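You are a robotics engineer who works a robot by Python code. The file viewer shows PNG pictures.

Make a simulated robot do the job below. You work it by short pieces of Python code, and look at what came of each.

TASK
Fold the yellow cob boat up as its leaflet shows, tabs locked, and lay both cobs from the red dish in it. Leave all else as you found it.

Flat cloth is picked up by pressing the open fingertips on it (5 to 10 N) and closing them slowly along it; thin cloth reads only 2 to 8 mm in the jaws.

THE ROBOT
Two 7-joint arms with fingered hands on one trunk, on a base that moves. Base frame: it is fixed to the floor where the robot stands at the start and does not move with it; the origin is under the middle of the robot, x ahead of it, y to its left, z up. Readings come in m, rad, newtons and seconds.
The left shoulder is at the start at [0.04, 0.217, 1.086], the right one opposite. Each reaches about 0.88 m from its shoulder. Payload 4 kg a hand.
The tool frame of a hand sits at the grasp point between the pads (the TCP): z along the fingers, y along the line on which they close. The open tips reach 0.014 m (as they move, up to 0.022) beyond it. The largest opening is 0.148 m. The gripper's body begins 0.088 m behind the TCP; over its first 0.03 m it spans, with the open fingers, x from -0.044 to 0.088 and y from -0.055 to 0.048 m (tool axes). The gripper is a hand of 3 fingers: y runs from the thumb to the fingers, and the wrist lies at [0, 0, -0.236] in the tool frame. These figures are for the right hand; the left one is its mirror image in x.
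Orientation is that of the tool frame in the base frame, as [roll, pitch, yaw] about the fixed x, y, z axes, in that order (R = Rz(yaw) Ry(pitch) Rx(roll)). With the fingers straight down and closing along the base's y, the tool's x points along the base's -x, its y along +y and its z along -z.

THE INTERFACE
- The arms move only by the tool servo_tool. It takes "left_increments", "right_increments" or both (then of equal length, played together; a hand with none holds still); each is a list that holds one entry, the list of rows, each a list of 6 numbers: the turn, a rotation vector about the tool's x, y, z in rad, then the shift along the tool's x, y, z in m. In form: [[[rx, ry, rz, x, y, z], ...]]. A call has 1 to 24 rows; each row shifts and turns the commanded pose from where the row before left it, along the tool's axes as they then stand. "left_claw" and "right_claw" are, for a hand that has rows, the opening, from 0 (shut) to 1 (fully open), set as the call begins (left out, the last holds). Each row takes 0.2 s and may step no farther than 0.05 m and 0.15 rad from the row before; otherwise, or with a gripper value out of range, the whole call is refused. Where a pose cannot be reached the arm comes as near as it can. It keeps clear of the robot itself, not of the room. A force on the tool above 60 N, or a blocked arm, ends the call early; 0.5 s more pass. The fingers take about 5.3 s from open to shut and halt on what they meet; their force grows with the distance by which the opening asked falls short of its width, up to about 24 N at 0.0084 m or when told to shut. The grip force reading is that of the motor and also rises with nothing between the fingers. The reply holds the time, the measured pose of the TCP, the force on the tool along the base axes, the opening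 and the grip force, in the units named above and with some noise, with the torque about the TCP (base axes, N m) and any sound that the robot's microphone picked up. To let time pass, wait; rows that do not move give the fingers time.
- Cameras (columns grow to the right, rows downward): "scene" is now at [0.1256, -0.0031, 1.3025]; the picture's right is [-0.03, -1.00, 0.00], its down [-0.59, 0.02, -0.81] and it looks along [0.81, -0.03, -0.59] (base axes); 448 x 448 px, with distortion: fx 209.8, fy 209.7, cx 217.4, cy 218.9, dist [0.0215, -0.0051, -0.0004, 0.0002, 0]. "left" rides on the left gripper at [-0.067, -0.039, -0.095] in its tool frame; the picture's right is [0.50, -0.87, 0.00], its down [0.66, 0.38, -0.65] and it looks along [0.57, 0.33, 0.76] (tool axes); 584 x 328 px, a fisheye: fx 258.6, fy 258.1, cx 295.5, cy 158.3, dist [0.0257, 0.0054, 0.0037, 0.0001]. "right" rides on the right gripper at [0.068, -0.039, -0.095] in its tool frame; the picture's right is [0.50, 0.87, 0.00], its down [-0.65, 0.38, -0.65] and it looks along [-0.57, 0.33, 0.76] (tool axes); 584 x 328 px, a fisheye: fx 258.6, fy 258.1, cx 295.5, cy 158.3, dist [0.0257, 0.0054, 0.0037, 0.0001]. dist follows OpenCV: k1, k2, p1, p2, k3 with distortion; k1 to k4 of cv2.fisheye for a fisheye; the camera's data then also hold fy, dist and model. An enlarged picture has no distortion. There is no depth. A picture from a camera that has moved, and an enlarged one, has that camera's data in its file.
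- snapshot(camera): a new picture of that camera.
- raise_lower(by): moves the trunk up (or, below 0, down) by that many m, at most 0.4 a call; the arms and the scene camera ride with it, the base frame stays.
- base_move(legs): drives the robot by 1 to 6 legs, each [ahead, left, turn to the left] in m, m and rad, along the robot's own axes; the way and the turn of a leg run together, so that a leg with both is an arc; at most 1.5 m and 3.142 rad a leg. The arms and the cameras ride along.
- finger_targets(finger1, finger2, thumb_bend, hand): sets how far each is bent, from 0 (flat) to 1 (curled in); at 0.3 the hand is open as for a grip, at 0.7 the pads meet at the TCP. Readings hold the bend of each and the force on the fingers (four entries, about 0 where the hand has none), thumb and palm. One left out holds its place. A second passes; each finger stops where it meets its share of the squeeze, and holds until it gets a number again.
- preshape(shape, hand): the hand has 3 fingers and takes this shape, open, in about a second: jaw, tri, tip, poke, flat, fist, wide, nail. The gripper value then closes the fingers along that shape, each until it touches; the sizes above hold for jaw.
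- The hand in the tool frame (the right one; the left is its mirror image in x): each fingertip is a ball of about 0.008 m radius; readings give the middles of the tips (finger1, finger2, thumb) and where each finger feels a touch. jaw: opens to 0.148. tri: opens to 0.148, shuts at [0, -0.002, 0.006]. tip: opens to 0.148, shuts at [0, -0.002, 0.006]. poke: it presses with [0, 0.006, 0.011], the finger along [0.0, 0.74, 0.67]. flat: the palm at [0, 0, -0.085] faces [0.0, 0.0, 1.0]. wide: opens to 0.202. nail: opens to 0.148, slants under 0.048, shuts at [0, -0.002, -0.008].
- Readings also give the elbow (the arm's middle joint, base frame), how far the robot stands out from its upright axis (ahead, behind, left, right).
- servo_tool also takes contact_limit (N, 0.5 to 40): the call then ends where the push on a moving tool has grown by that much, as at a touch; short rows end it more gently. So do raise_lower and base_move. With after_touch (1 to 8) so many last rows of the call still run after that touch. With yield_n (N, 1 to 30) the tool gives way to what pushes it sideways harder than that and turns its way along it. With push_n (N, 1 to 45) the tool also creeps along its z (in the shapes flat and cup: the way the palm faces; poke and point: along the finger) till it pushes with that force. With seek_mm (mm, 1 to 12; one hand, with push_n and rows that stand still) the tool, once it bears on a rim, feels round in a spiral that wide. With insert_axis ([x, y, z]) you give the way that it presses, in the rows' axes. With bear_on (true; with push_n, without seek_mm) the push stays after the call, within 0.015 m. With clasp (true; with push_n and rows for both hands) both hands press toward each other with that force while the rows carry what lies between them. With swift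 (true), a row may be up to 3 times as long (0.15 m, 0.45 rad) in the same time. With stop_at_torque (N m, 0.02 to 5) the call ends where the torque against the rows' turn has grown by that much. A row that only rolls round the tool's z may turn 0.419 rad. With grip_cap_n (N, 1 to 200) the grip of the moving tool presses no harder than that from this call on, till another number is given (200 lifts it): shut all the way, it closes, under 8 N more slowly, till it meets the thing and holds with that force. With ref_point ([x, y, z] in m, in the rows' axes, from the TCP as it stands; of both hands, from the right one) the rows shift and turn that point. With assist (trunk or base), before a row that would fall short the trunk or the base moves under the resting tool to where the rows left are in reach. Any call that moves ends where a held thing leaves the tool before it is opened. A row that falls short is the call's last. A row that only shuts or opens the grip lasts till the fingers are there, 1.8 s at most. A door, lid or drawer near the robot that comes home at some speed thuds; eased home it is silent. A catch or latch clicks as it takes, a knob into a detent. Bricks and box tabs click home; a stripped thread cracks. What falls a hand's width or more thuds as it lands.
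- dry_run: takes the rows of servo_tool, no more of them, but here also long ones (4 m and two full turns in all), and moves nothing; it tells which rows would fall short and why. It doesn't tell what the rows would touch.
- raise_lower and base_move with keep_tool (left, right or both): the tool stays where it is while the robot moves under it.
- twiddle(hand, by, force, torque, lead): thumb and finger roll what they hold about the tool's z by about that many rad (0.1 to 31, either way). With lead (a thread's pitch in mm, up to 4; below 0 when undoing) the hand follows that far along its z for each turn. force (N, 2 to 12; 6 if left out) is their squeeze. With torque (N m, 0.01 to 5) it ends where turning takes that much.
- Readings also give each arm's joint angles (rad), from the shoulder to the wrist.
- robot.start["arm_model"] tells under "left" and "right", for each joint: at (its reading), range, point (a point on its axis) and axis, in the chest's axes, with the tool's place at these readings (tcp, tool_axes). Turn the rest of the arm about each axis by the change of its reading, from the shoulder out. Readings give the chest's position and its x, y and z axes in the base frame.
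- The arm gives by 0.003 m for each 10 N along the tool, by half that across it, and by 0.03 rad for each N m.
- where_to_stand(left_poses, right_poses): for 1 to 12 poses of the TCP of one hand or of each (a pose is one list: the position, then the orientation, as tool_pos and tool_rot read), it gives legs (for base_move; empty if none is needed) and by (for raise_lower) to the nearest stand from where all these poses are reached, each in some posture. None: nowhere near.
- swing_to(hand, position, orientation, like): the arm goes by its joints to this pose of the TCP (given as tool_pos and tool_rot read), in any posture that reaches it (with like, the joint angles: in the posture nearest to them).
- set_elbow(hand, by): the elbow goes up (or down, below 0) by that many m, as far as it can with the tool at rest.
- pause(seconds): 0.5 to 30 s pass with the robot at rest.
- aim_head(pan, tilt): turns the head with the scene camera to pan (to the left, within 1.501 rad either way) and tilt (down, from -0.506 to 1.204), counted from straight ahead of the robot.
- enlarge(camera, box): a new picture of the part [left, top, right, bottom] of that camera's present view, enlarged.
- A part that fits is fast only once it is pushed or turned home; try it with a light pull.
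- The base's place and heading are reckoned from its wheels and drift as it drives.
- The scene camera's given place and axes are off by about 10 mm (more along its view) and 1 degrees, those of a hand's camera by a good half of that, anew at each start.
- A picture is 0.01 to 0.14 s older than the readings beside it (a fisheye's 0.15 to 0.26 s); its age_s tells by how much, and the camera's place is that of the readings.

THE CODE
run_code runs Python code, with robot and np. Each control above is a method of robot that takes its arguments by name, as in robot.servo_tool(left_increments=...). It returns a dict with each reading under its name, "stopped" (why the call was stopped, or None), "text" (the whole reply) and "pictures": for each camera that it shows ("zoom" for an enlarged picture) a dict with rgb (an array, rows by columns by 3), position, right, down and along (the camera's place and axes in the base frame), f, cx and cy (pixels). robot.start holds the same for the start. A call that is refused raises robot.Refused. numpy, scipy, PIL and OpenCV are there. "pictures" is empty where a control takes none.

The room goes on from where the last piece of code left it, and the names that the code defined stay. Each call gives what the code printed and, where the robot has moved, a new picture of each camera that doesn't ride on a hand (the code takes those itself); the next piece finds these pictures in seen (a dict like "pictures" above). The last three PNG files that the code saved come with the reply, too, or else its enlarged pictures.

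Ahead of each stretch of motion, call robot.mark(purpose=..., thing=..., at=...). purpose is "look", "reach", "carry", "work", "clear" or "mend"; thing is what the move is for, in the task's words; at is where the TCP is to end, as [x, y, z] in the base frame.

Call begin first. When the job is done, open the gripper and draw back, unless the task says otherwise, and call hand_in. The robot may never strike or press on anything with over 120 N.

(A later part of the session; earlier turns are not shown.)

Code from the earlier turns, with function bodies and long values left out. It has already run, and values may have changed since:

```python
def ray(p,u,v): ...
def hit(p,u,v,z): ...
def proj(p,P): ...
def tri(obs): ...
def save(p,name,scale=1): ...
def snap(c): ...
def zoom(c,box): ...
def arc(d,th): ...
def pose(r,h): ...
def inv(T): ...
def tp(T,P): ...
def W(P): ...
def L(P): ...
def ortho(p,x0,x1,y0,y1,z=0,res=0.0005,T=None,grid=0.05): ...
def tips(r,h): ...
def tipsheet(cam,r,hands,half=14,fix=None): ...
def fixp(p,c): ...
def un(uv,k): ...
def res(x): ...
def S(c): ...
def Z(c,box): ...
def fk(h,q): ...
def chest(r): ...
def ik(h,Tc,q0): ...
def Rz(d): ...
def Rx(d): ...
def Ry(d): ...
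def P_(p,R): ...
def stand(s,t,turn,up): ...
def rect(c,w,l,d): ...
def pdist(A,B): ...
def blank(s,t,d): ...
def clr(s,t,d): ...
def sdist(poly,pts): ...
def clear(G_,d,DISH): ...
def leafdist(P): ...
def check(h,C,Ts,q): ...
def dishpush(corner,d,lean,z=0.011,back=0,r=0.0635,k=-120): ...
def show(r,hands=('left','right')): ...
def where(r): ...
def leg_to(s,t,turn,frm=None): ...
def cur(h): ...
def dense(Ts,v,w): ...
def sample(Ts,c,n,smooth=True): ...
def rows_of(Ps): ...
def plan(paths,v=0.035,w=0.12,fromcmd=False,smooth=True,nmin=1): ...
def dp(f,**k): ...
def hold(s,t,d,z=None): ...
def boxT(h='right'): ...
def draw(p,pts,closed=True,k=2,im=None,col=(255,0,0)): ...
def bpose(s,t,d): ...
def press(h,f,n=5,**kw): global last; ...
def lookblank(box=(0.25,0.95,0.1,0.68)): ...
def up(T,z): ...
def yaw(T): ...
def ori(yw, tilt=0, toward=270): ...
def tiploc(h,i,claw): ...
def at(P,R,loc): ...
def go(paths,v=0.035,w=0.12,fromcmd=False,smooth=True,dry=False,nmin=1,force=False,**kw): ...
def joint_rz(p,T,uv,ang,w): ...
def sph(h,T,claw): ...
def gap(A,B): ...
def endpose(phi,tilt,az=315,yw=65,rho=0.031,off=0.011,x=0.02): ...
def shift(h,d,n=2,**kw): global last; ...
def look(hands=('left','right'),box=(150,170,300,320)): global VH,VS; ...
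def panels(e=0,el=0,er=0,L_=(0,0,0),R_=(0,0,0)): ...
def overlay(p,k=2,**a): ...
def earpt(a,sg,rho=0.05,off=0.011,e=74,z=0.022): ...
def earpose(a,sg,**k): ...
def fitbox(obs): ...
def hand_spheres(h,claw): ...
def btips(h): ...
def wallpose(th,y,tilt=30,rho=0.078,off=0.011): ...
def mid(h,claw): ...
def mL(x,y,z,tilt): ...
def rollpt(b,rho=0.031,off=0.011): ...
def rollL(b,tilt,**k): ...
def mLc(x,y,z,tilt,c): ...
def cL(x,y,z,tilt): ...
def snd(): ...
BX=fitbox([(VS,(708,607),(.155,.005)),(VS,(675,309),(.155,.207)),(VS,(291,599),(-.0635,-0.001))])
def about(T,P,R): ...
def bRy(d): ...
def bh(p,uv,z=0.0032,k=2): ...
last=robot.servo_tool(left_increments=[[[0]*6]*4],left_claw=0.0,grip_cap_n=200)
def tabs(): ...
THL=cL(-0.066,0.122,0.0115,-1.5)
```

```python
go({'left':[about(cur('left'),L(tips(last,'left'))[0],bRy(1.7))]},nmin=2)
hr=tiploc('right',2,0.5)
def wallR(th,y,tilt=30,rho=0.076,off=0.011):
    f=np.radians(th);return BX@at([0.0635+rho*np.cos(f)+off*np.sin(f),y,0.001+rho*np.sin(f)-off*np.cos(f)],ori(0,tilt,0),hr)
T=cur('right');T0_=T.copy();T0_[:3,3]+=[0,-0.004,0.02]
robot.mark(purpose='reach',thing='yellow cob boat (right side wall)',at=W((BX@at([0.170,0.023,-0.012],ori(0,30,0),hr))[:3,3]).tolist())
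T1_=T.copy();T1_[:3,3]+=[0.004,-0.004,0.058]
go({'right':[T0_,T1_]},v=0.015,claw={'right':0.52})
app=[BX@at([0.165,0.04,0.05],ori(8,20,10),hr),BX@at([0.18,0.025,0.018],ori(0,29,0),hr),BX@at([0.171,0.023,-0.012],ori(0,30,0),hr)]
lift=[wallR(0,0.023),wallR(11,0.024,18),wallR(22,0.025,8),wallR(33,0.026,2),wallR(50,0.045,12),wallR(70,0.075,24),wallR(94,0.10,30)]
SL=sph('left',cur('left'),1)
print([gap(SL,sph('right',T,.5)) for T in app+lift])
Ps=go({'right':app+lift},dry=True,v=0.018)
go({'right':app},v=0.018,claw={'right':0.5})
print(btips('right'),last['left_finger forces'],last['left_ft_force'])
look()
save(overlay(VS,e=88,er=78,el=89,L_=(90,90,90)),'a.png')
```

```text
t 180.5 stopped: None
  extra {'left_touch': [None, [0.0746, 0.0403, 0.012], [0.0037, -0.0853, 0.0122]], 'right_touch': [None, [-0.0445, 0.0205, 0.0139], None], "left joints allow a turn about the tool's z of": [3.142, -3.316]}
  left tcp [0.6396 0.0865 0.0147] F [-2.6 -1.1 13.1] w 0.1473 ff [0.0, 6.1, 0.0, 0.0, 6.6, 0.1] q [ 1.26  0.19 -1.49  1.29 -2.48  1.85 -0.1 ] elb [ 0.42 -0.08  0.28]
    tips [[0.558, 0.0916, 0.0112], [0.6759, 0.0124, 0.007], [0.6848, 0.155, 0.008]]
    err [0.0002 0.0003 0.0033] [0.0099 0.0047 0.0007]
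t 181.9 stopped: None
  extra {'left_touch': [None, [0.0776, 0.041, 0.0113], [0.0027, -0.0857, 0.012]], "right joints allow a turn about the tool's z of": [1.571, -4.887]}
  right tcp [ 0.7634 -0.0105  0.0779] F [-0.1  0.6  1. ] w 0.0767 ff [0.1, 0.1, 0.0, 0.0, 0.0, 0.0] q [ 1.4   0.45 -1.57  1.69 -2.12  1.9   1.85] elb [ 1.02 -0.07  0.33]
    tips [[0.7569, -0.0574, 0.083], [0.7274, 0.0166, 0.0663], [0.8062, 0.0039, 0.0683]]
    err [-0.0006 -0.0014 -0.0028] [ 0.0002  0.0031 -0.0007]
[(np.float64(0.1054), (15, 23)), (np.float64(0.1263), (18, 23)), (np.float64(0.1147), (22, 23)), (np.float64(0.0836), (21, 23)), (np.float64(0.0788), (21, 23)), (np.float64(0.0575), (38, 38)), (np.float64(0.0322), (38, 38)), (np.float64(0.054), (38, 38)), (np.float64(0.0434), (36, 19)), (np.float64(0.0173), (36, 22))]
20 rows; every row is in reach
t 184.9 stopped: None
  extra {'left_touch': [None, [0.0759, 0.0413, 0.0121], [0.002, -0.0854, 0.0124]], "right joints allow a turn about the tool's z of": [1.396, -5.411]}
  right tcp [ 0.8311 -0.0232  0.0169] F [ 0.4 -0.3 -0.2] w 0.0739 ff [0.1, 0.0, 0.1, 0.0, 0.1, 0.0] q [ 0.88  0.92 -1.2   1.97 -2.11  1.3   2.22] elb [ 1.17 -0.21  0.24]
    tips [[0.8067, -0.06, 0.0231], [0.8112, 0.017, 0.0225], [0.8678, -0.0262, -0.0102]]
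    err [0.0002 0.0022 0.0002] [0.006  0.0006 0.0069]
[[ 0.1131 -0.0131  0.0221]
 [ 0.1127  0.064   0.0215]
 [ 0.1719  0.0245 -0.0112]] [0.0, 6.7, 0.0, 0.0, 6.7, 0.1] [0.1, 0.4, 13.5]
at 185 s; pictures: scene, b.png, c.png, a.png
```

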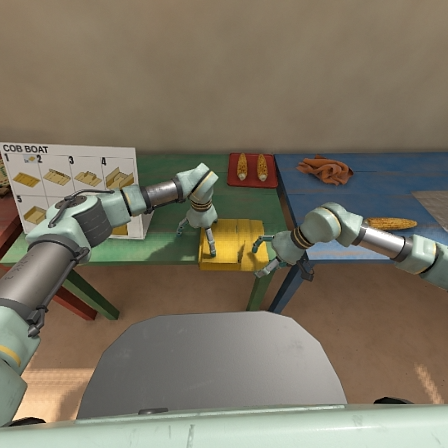

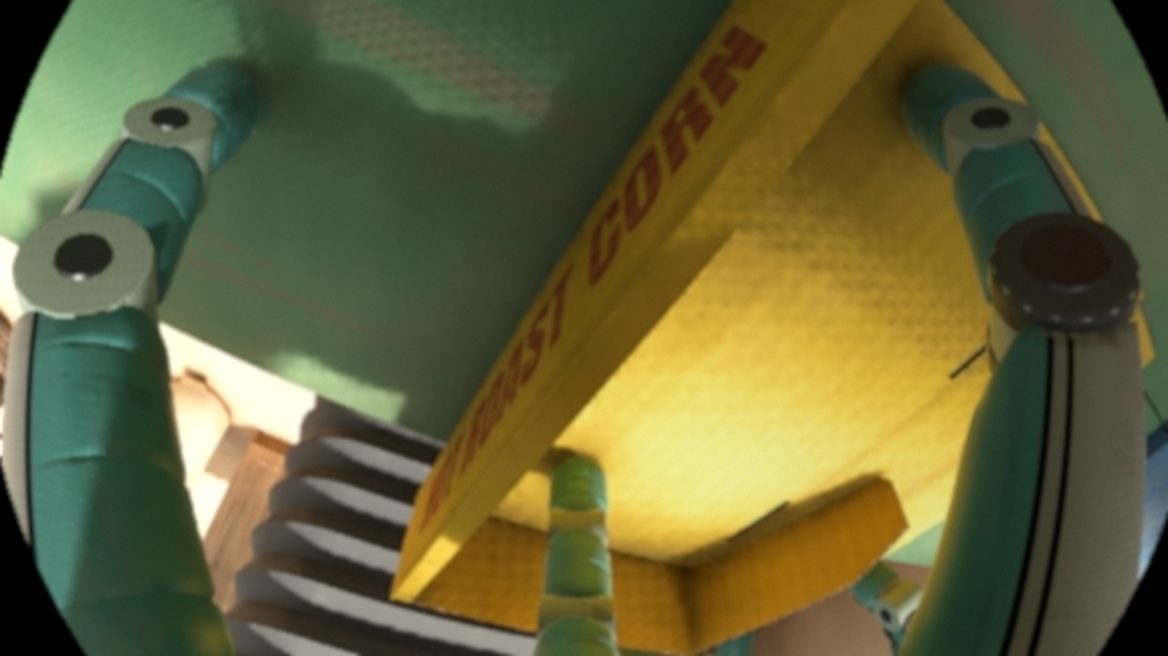

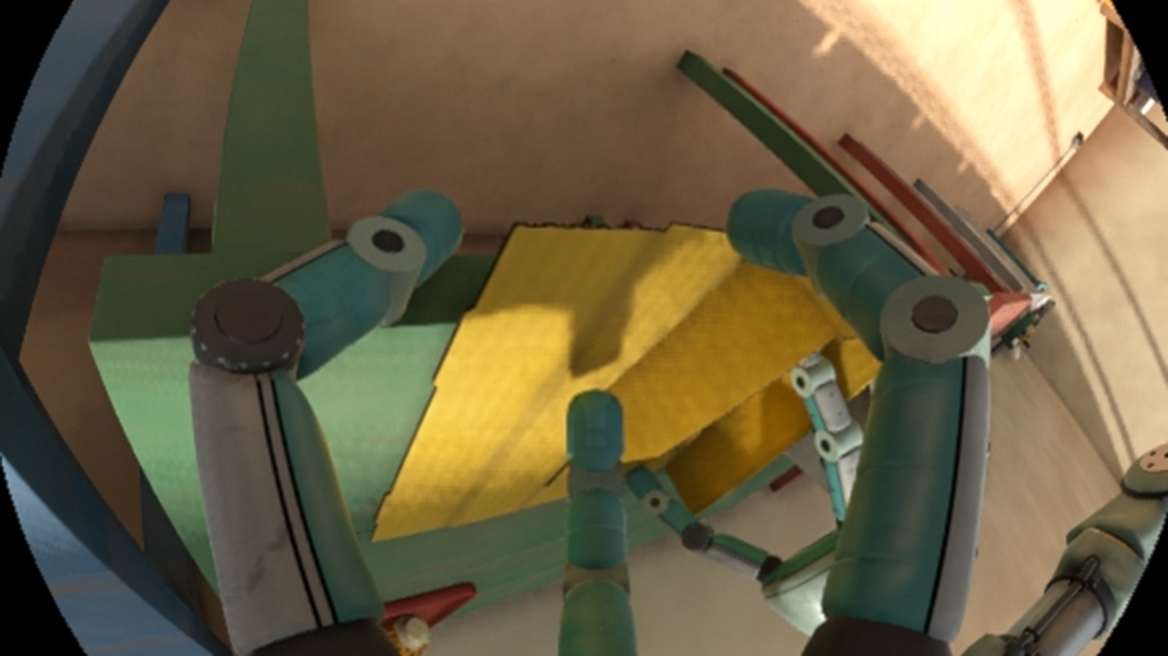

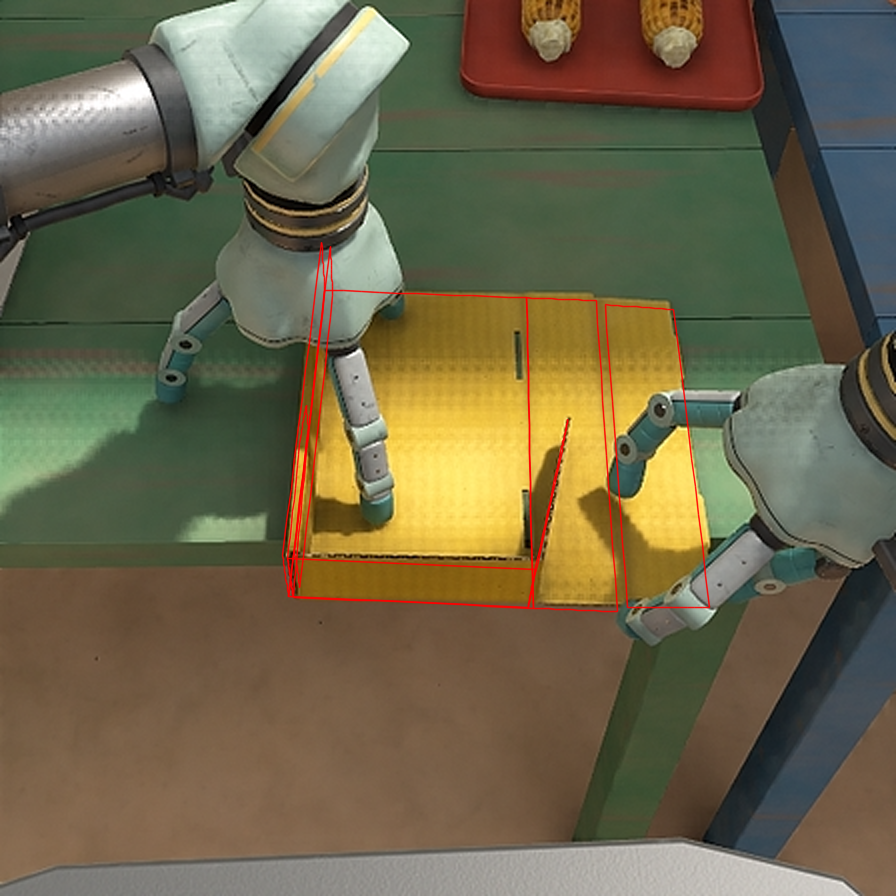

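```python
BX=fitbox([(VS,(517,331),(.0592,.181)),(VS,(525,490),(.0592,.068)),(VS,(669,302),(.155,.207)),(VS,(294,599),(-.0635,-0.001))])
lift=[wallR(0,0.022),wallR(11,0.023,18),wallR(22,0.025,8),wallR(33,0.026,2),wallR(50,0.045,12),wallR(70,0.075,24),wallR(92,0.10,30)]
robot.mark(purpose='work',thing='yellow cob boat (raise the right side wall)',at=W(lift[-1][:3,3]).tolist())
go({'right':lift[:4]},v=0.009,w=0.07,fromcmd=True)
print(btips('right'),last['left_finger forces'],last['left_ft_force'])
look()
```

```text
box [ 0.6981 -0.0387] -2.124614419427538 0.00034700852357320844
t 187.7 stopped: None
  extra {'left_touch': [None, [0.0757, 0.0417, 0.0115], [0.0023, -0.0853, 0.0123]], 'right_touch': [None, None, [0.0007, -0.0435, -0.0161]], "right joints allow a turn about the tool's z of": [0.873, -5.76]}
  right tcp [ 0.789  -0.0151  0.0423] F [ 0.  -0.2  0.4] w 0.0743 ff [0.1, 0.1, 0.1, 0.1, 0.8, 0.0] q [ 1.25  0.57 -1.51  1.95 -2.45  1.85  2.42] elb [ 1.07 -0.1   0.29]
    tips [[0.7652, -0.0526, 0.0369], [0.768, 0.0246, 0.0372], [0.8326, -0.0171, 0.0351]]
    err [0.0015 0.0009 0.0006] [-0.0017 -0.0072  0.0065]
[[ 0.0676 -0.0115  0.0359]
 [ 0.0675  0.0658  0.0362]
 [ 0.1336  0.0265  0.0341]] [0.0, 7.3, 0.0, 0.1, 6.5, 0.0] [-0.1, -0.3, 13.9]
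at 188 s; pictures: scene, a.png, b.png, c.png
```

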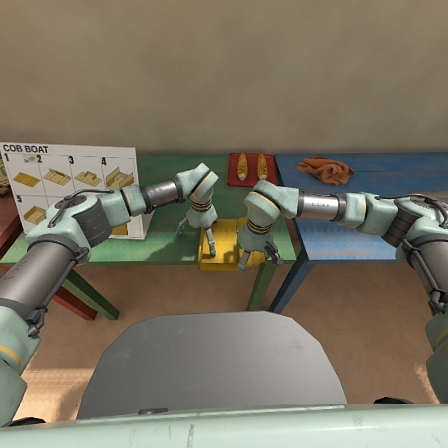

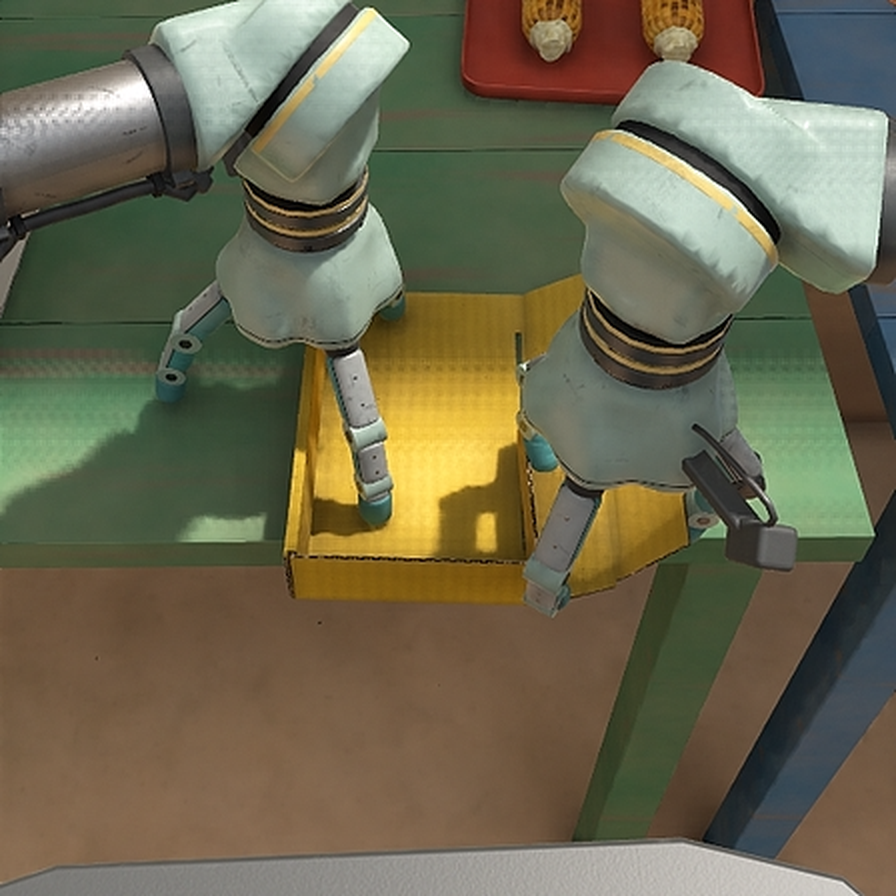

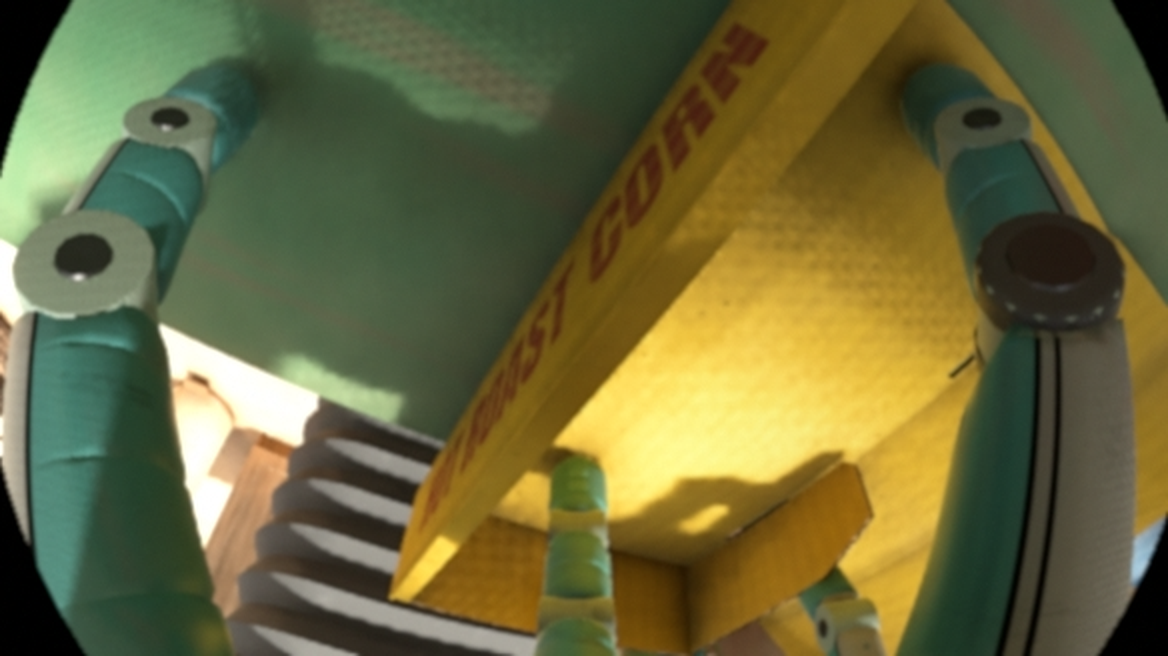

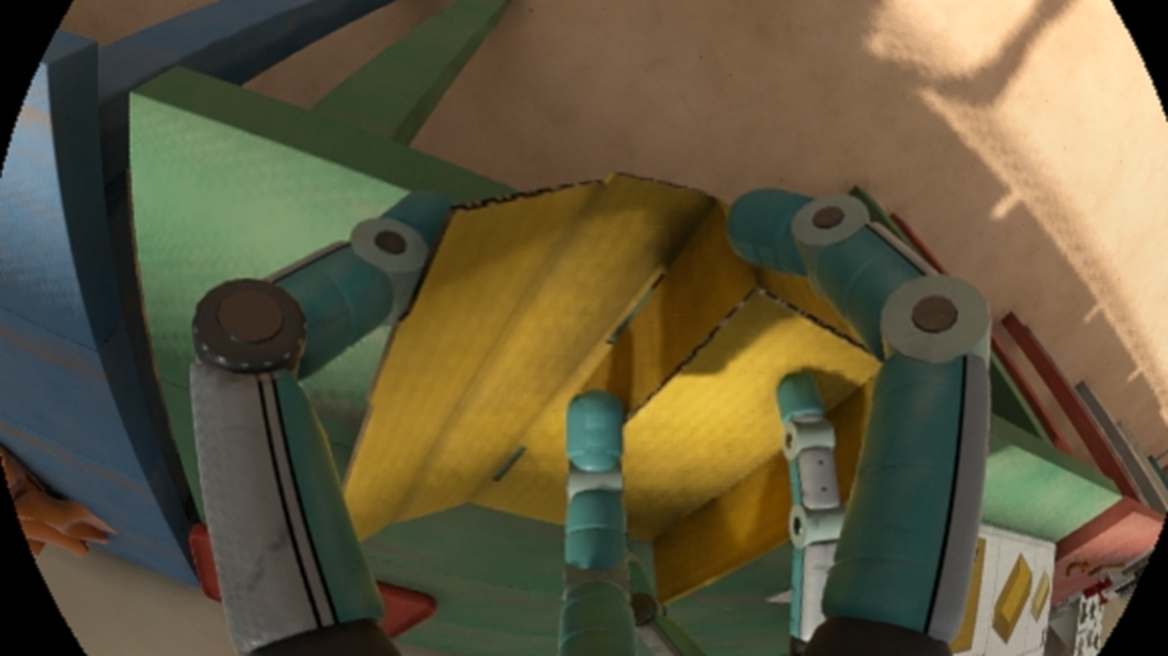

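```python
import inspect
look(['left','right'])
```

```text
at 188 s; pictures: a.png, b.png, c.png
```

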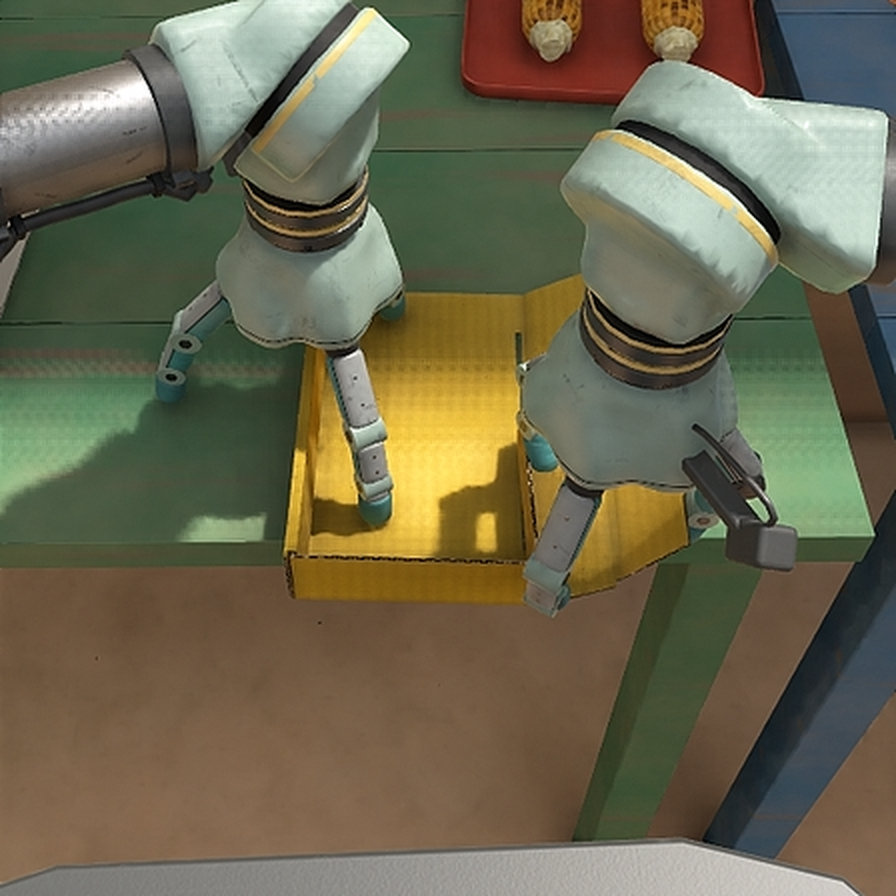

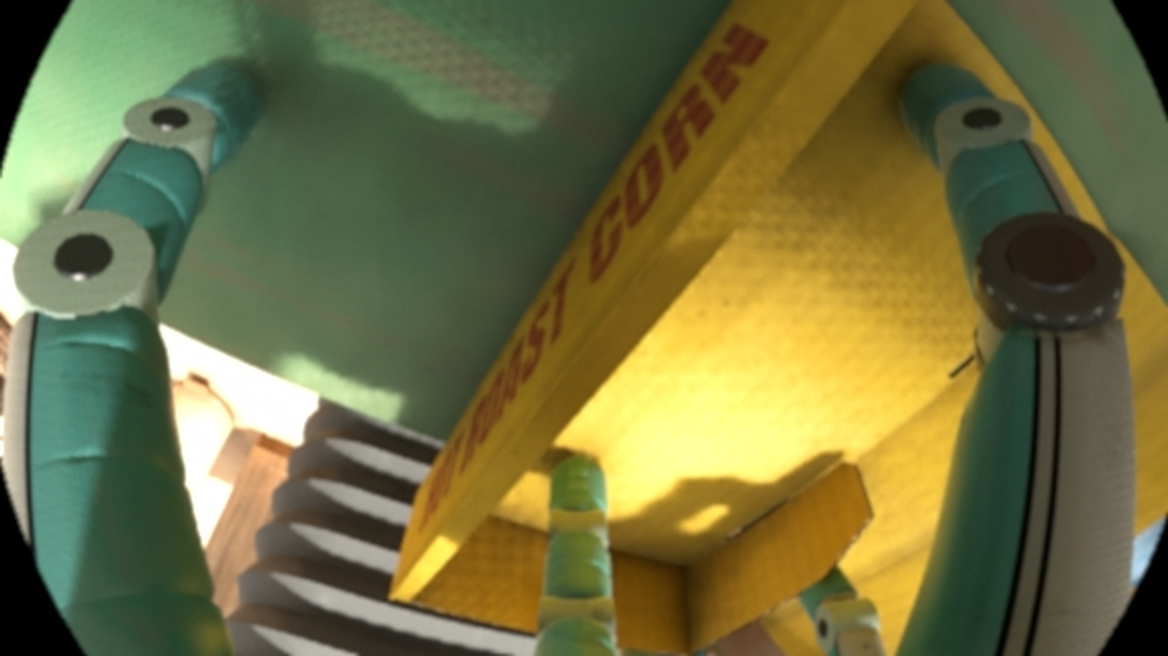

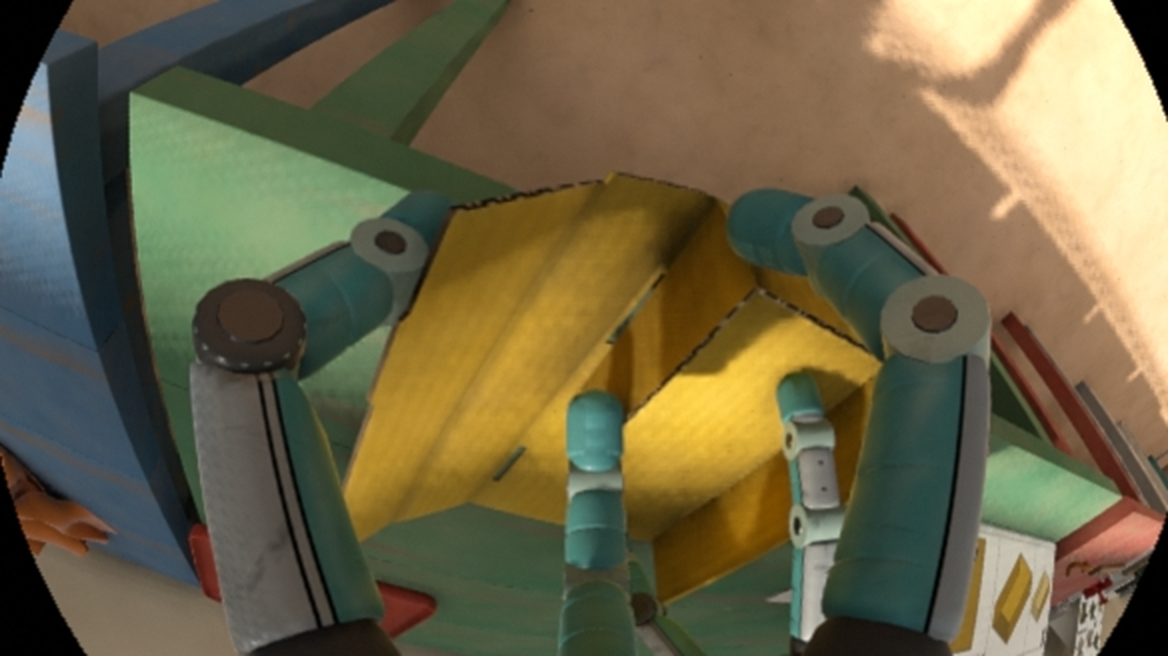

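```python
print(btips('right').round(4));print(btips('left').round(4))
def tipsB(h,T,c): return np.array([tp(inv(BX)@T,tiploc(h,i,c)[None])[0] for i in range(3)])
for T in lift[3:]: print(tipsB('right',T,0.5).round(3).tolist(), 'wrist',tp(inv(BX)@T,np.array([[0,0,-0.236]])).round(3))
print('left wrist',tp(inv(BX)@cur('left'),np.array([[0,0,-0.236]])).round(3))
def mR(x,y,z,tilt,c=0.5): return BX@at([x,y,z],ori(0,tilt,0),(tiploc('right',0,c)+tiploc('right',1,c))/2)
def cR(x,y,z,tilt): return BX@at([x,y,z],ori(0,tilt,0),np.array([0,0,0.006]))
print(rollpt(0),rollpt(30),rollpt(60))
```

```text
[[ 0.0676 -0.0115  0.0359]
 [ 0.0675  0.0658  0.0362]
 [ 0.1336  0.0265  0.0341]]
[[-0.1442  0.1244  0.0124]
 [-0.0227  0.0509  0.0085]
 [-0.0202  0.1932  0.0083]]
[[0.066, -0.013, 0.036], [0.066, 0.065, 0.036], [0.133, 0.026, 0.033]] wrist [[0.097 0.026 0.277]]
[[0.055, 0.006, 0.066], [0.055, 0.084, 0.066], [0.121, 0.045, 0.052]] wrist [[0.127 0.045 0.298]]
[[0.038, 0.036, 0.096], [0.038, 0.114, 0.096], [0.1, 0.075, 0.069]] wrist [[0.157 0.075 0.308]]
[[0.013, 0.061, 0.111], [0.013, 0.139, 0.111], [0.072, 0.1, 0.077]] wrist [[0.154 0.1   0.309]]
left wrist [[-0.054  0.122  0.251]]
[-0.0745  0.081 ] [-0.0561  0.0822] [-0.0394  0.0743]
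at 188 s; pictures: none, as the robot has not moved
```

```python
behind=[mR(0.075,0.10,0.114,25),mR(0.118,0.092,0.10,19),mR(0.136,0.088,0.08,16)]
Y=0.088
roll=[mR(0.142,Y,0.068,18),mR(0.136,Y,0.058,20),mR(0.118,Y,0.063,20),mR(0.096,Y,0.074,20)]+[mR(-rollpt(b)[0],Y,rollpt(b)[1],t) for b,t in((0,19),(30,17),(60,15))]
tuck=[mR(0.033,0.09,0.066,14,0.33),mR(0.029,0.094,0.057,12,0.33),mR(0.0275,0.098,0.046,10,0.33),mR(0.0275,0.10,0.031,8,0.33)]
SLh=sph('left',cur('left'),1.0)
for T in lift[4:]+behind+roll: print(gap(sph('right',T,0.5),SLh),end=' ')
for T in tuck: print(gap(sph('right',T,0.33),SLh),end=' ')
for T in [cR(0.048,0.1,0.0125,5),cR(0.0585,0.1,0.007,-2)]: print(gap(sph('right',T,0.0),SLh),end=' ')
go({'right':lift[4:]+behind+roll+tuck},v=0.02,fromcmd=True,dry=True)
robot.mark(purpose='work',thing='right side wall of the yellow cob boat',at=W(lift[-1][:3,3]).tolist())
go({'right':lift[4:]},v=0.011,fromcmd=True)
print(btips('right').round(4));print(btips('left').round(4))
look()
```

```text
(np.float64(0.0522), (38, 38)) (np.float64(0.0432), (19, 36)) (np.float64(0.0202), (22, 36)) (np.float64(0.078), (23, 36)) (np.float64(0.1172), (36, 38)) (np.float64(0.1321), (36, 38)) (np.float64(0.1451), (36, 38)) (np.float64(0.1433), (11, 18)) (np.float64(0.1264), (11, 18)) (np.float64(0.104), (36, 38)) (np.float64(0.0795), (36, 38)) (np.float64(0.0573), (36, 38)) (np.float64(0.0379), (38, 38)) (np.float64(0.0205), (38, 38)) (np.float64(0.0066), (38, 38)) (np.float64(-0.0054), (38, 38)) (np.float64(-0.016), (38, 38)) (np.float64(-0.0251), (38, 38)) (np.float64(-0.0438), (38, 38)) 22 rows; every row is in reach
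t 190.5 stopped: None
  extra {'left_touch': [None, [0.0757, 0.0404, 0.0118], [0.001, -0.085, 0.0118]], 'right_touch': [None, None, [0.0001, -0.0395, 0.0113]], "right joints allow a turn about the tool's z of": [1.222, -5.236]}
  right tcp [0.7364 0.0596 0.1057] F [ 0.9 -0.8 -0.3] w 0.0728 ff [0.1, 0.1, 0.1, 0.0, 1.0, 0.1] q [ 1.15  0.6  -1.17  1.72 -2.11  1.56  2.18] elb [ 1.07 -0.11  0.27]
    tips [[0.7129, 0.022, 0.1115], [0.7154, 0.0992, 0.1113], [0.7723, 0.0572, 0.0768]]
    err [-0.0013 -0.0003 -0.0003] [0.008  0.0007 0.0048]
[[0.0125 0.0612 0.1105]
 [0.0121 0.1385 0.1103]
 [0.0706 0.0985 0.0758]]
[[-0.1442  0.1244  0.0122]
 [-0.0227  0.0509  0.0086]
 [-0.0202  0.1932  0.0086]]
at 190 s; pictures: scene, a.png, b.png, c.png
```

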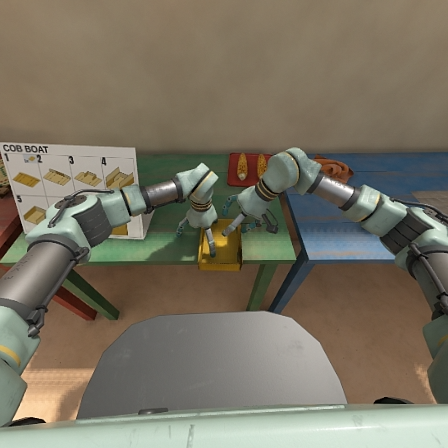

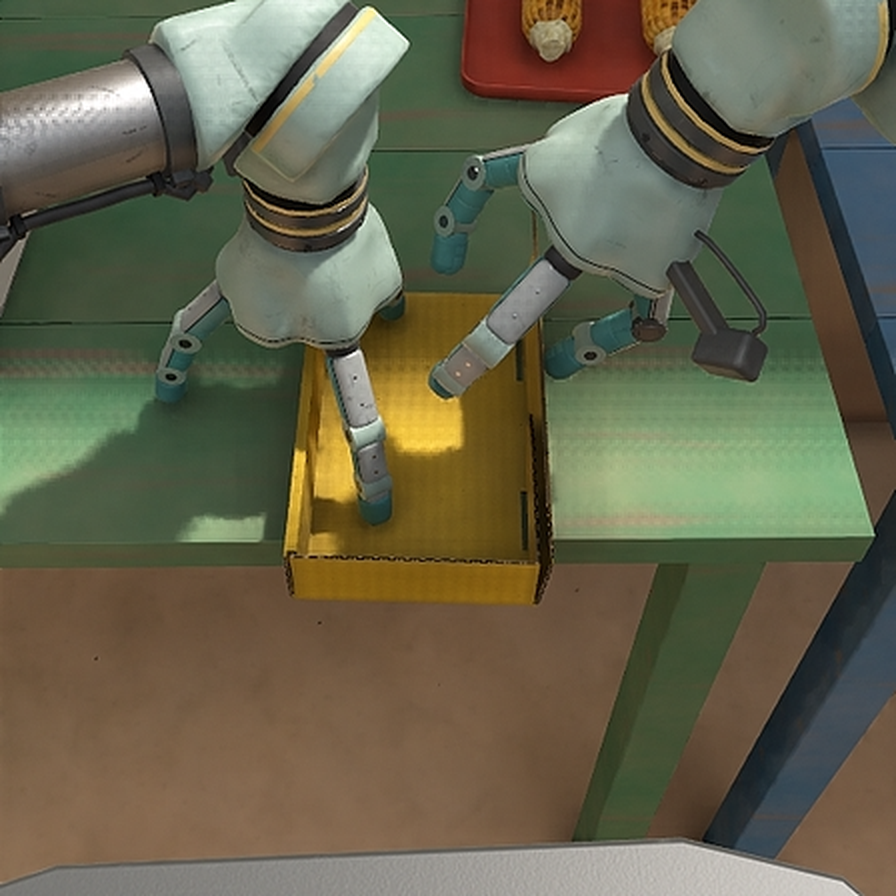

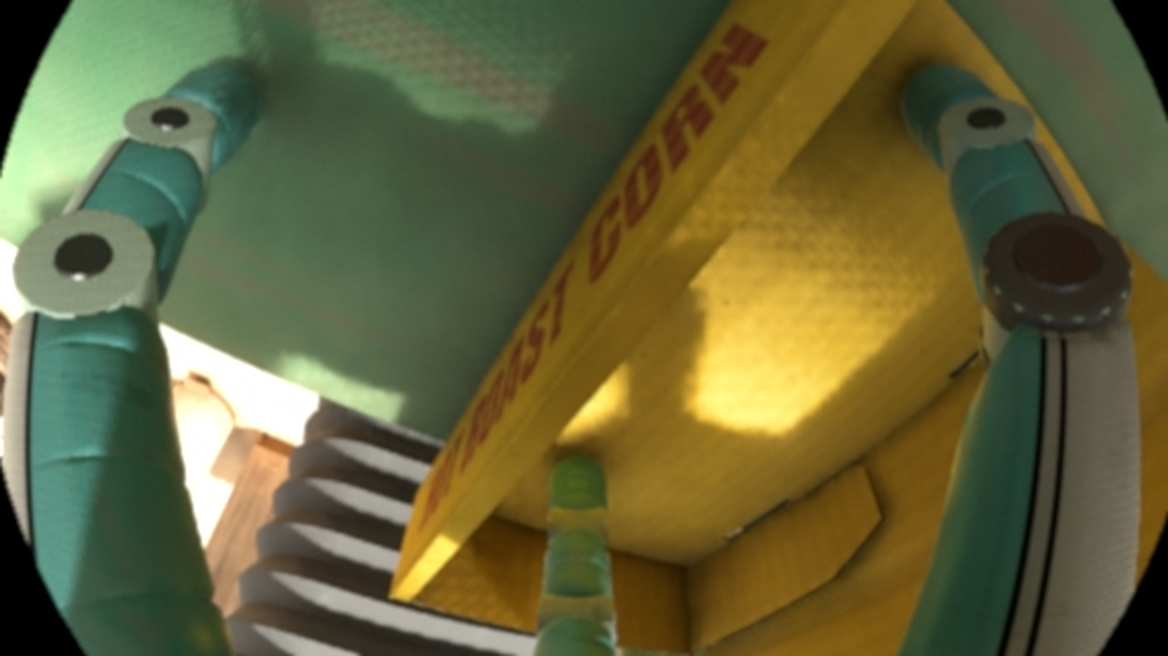

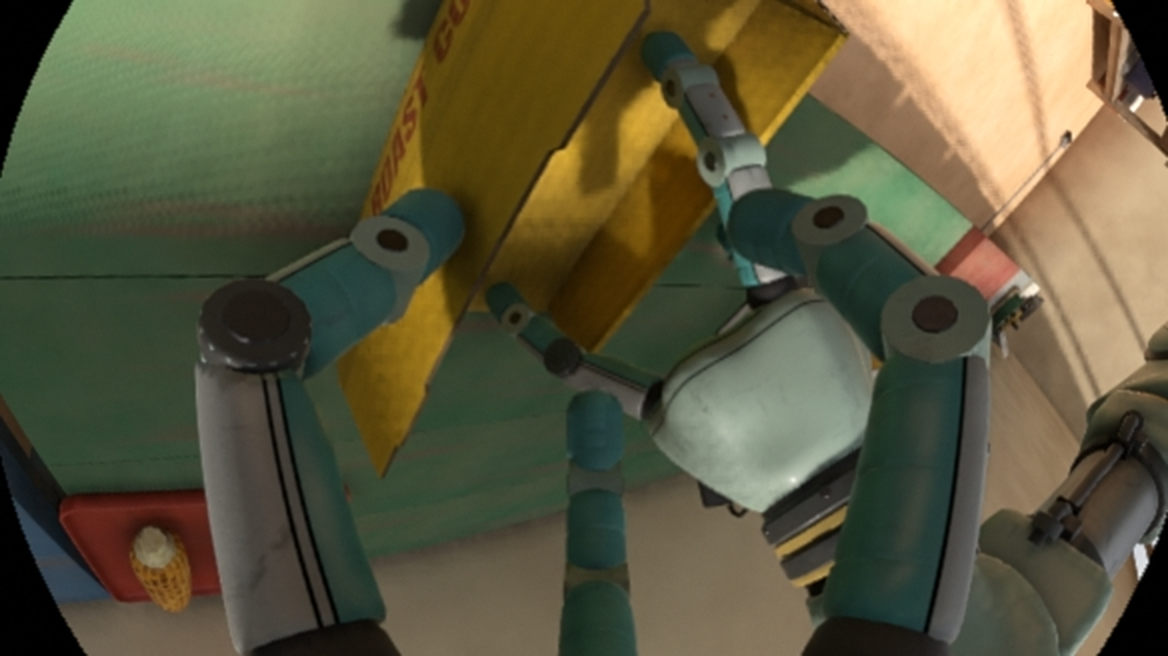

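```python
robot.mark(purpose='work',thing='right flap of the yellow cob boat',at=W(roll[-1][:3,3]).tolist())
go({'right':behind},v=0.02,fromcmd=True)
print(btips('right').round(4))
look()
```

```text
t 192.5 stopped: None
  extra {'left_touch': [None, [0.075, 0.0412, 0.0118], [0.0026, -0.0859, 0.0119]], "right joints allow a turn about the tool's z of": [1.396, -5.236]}
  right tcp [0.863  0.0428 0.0821] F [0.2 0.5 0.6] w 0.074 ff [0.1, 0.1, 0.1, 0.0, 0.0, 0.0] q [ 1.2   0.81 -1.28  1.8  -2.18  1.68  2.06] elb [ 1.14 -0.15  0.3 ]
    tips [[0.8388, 0.0051, 0.0825], [0.8412, 0.0824, 0.0823], [0.9042, 0.0408, 0.0633]]
    err [ 0.0024 -0.0006  0.0015] [-0.0003 -0.0008  0.0027]
[[0.139  0.049  0.0815]
 [0.1385 0.1263 0.0813]
 [0.2031 0.0871 0.0623]]
at 192 s; pictures: scene, a.png, b.png, c.png
```

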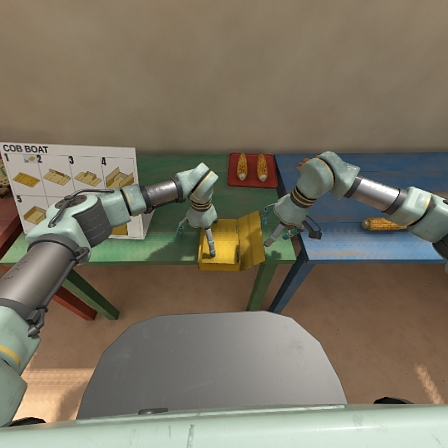

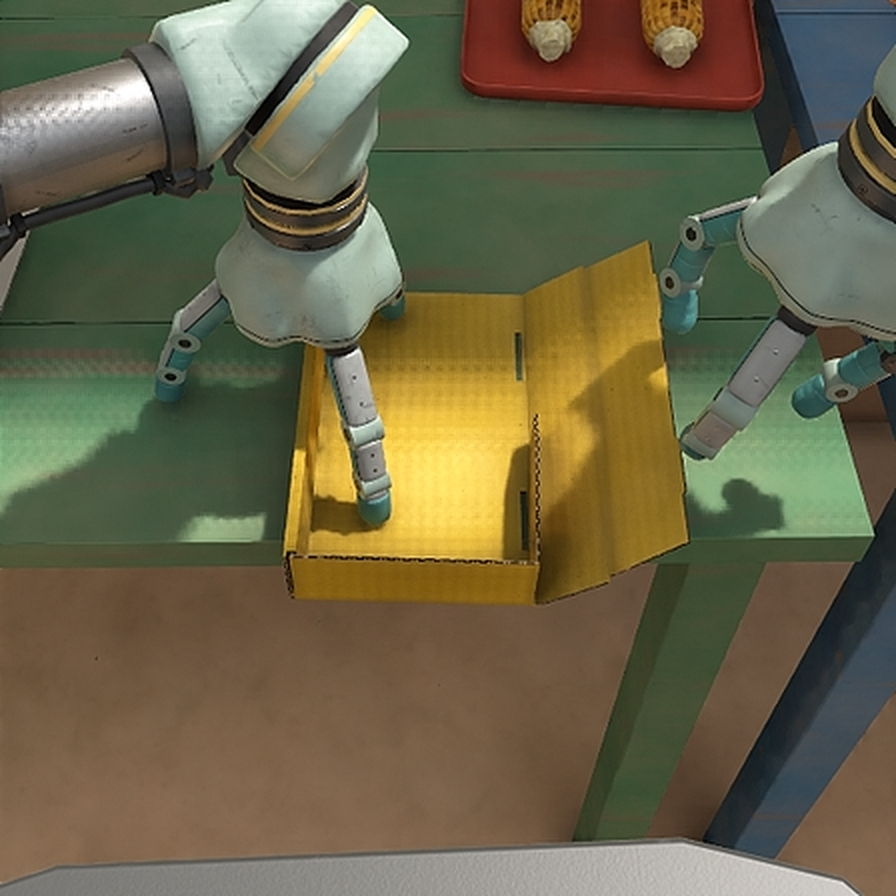

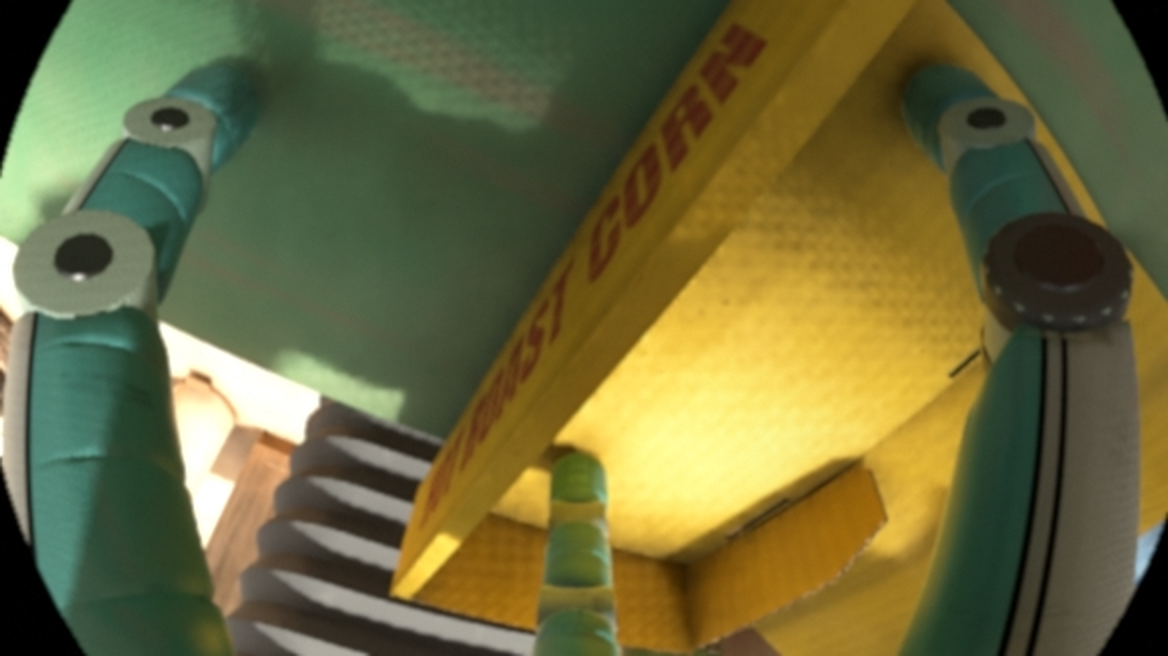

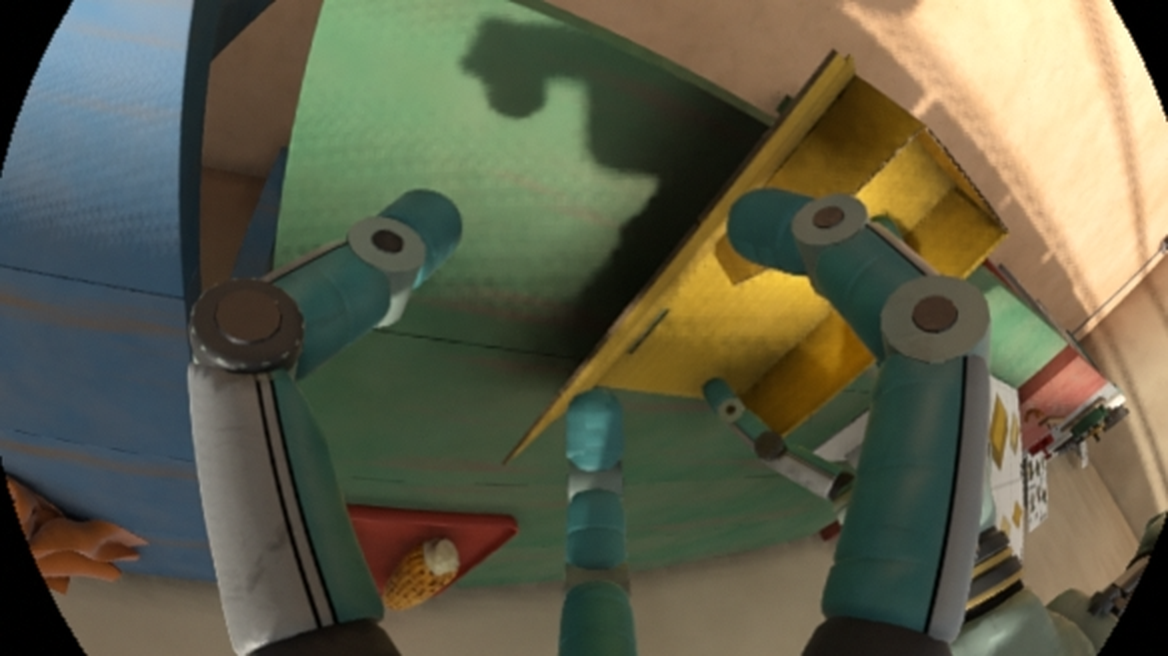

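```python
def triB(*o):
    X,e=tri([(p,*un(uv,2)) for p,uv in o]);return tp(inv(BX),L(X)).round(4),np.round(e,1).tolist()
print(triB((VS,(648,241)),(VH['right'],(503,464))))
print(triB((VS,(690,543)),(VH['right'],(834,50))))
print('ear',triB((VS,(537,413)),(VH['left'],(886,520))))
```

```text
(array([0.1325, 0.2036, 0.0597]), [[-0.2, 0.3], [-0.2, 0.4]])
(array([0.1318, 0.0044, 0.0586]), [[-0.3, -0.4], [0.0, -1.0]])
ear (array([0.0647, 0.1006, 0.0278]), [[-0.4, 0.5], [1.0, 0.2]])
at 192 s; pictures: none, as the robot has not moved
```

```python
roll=[mR(0.148,Y,0.069,19),mR(0.149,Y,0.055,23),mR(0.136,Y,0.056,24),mR(0.118,Y,0.063,22),mR(0.096,Y,0.074,20)]+[mR(-rollpt(b)[0],Y,rollpt(b)[1],t) for b,t in((0,19),(30,17),(60,15))]
go({'right':roll},v=0.009,fromcmd=True)
print(btips('right').round(4));print(btips('left').round(4))
look()
```

```text
t 196.4 stopped: None
  extra {'left_touch': [None, [0.0754, 0.0401, 0.0118], [0.0033, -0.0868, 0.0113]], 'right_touch': [[0.0369, 0.0272, 0.0146], [-0.037, 0.0261, 0.0155], None], "right joints allow a turn about the tool's z of": [1.222, -5.411]}
  right tcp [0.7638 0.0482 0.0769] F [ 2.3 -0.9  1.3] w 0.0735 ff [0.7, 1.9, 0.0, 0.0, 0.0, 0.0] q [ 1.24  0.58 -1.35  1.75 -2.26  1.69  2.25] elb [ 1.07 -0.1   0.29]
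    tips [[0.7396, 0.0105, 0.0767], [0.7421, 0.0878, 0.0768], [0.8055, 0.0463, 0.0589]]
    err [-0.0002  0.0013  0.0016] [ 0.0022 -0.0026  0.0022]
[[0.0397 0.0507 0.0757]
 [0.0393 0.128  0.0758]
 [0.1042 0.0889 0.0579]]
[[-0.1444  0.1261  0.0113]
 [-0.023   0.0525  0.0078]
 [-0.0203  0.1956  0.0074]]
at 196 s; pictures: scene, a.png, b.png, c.png
```

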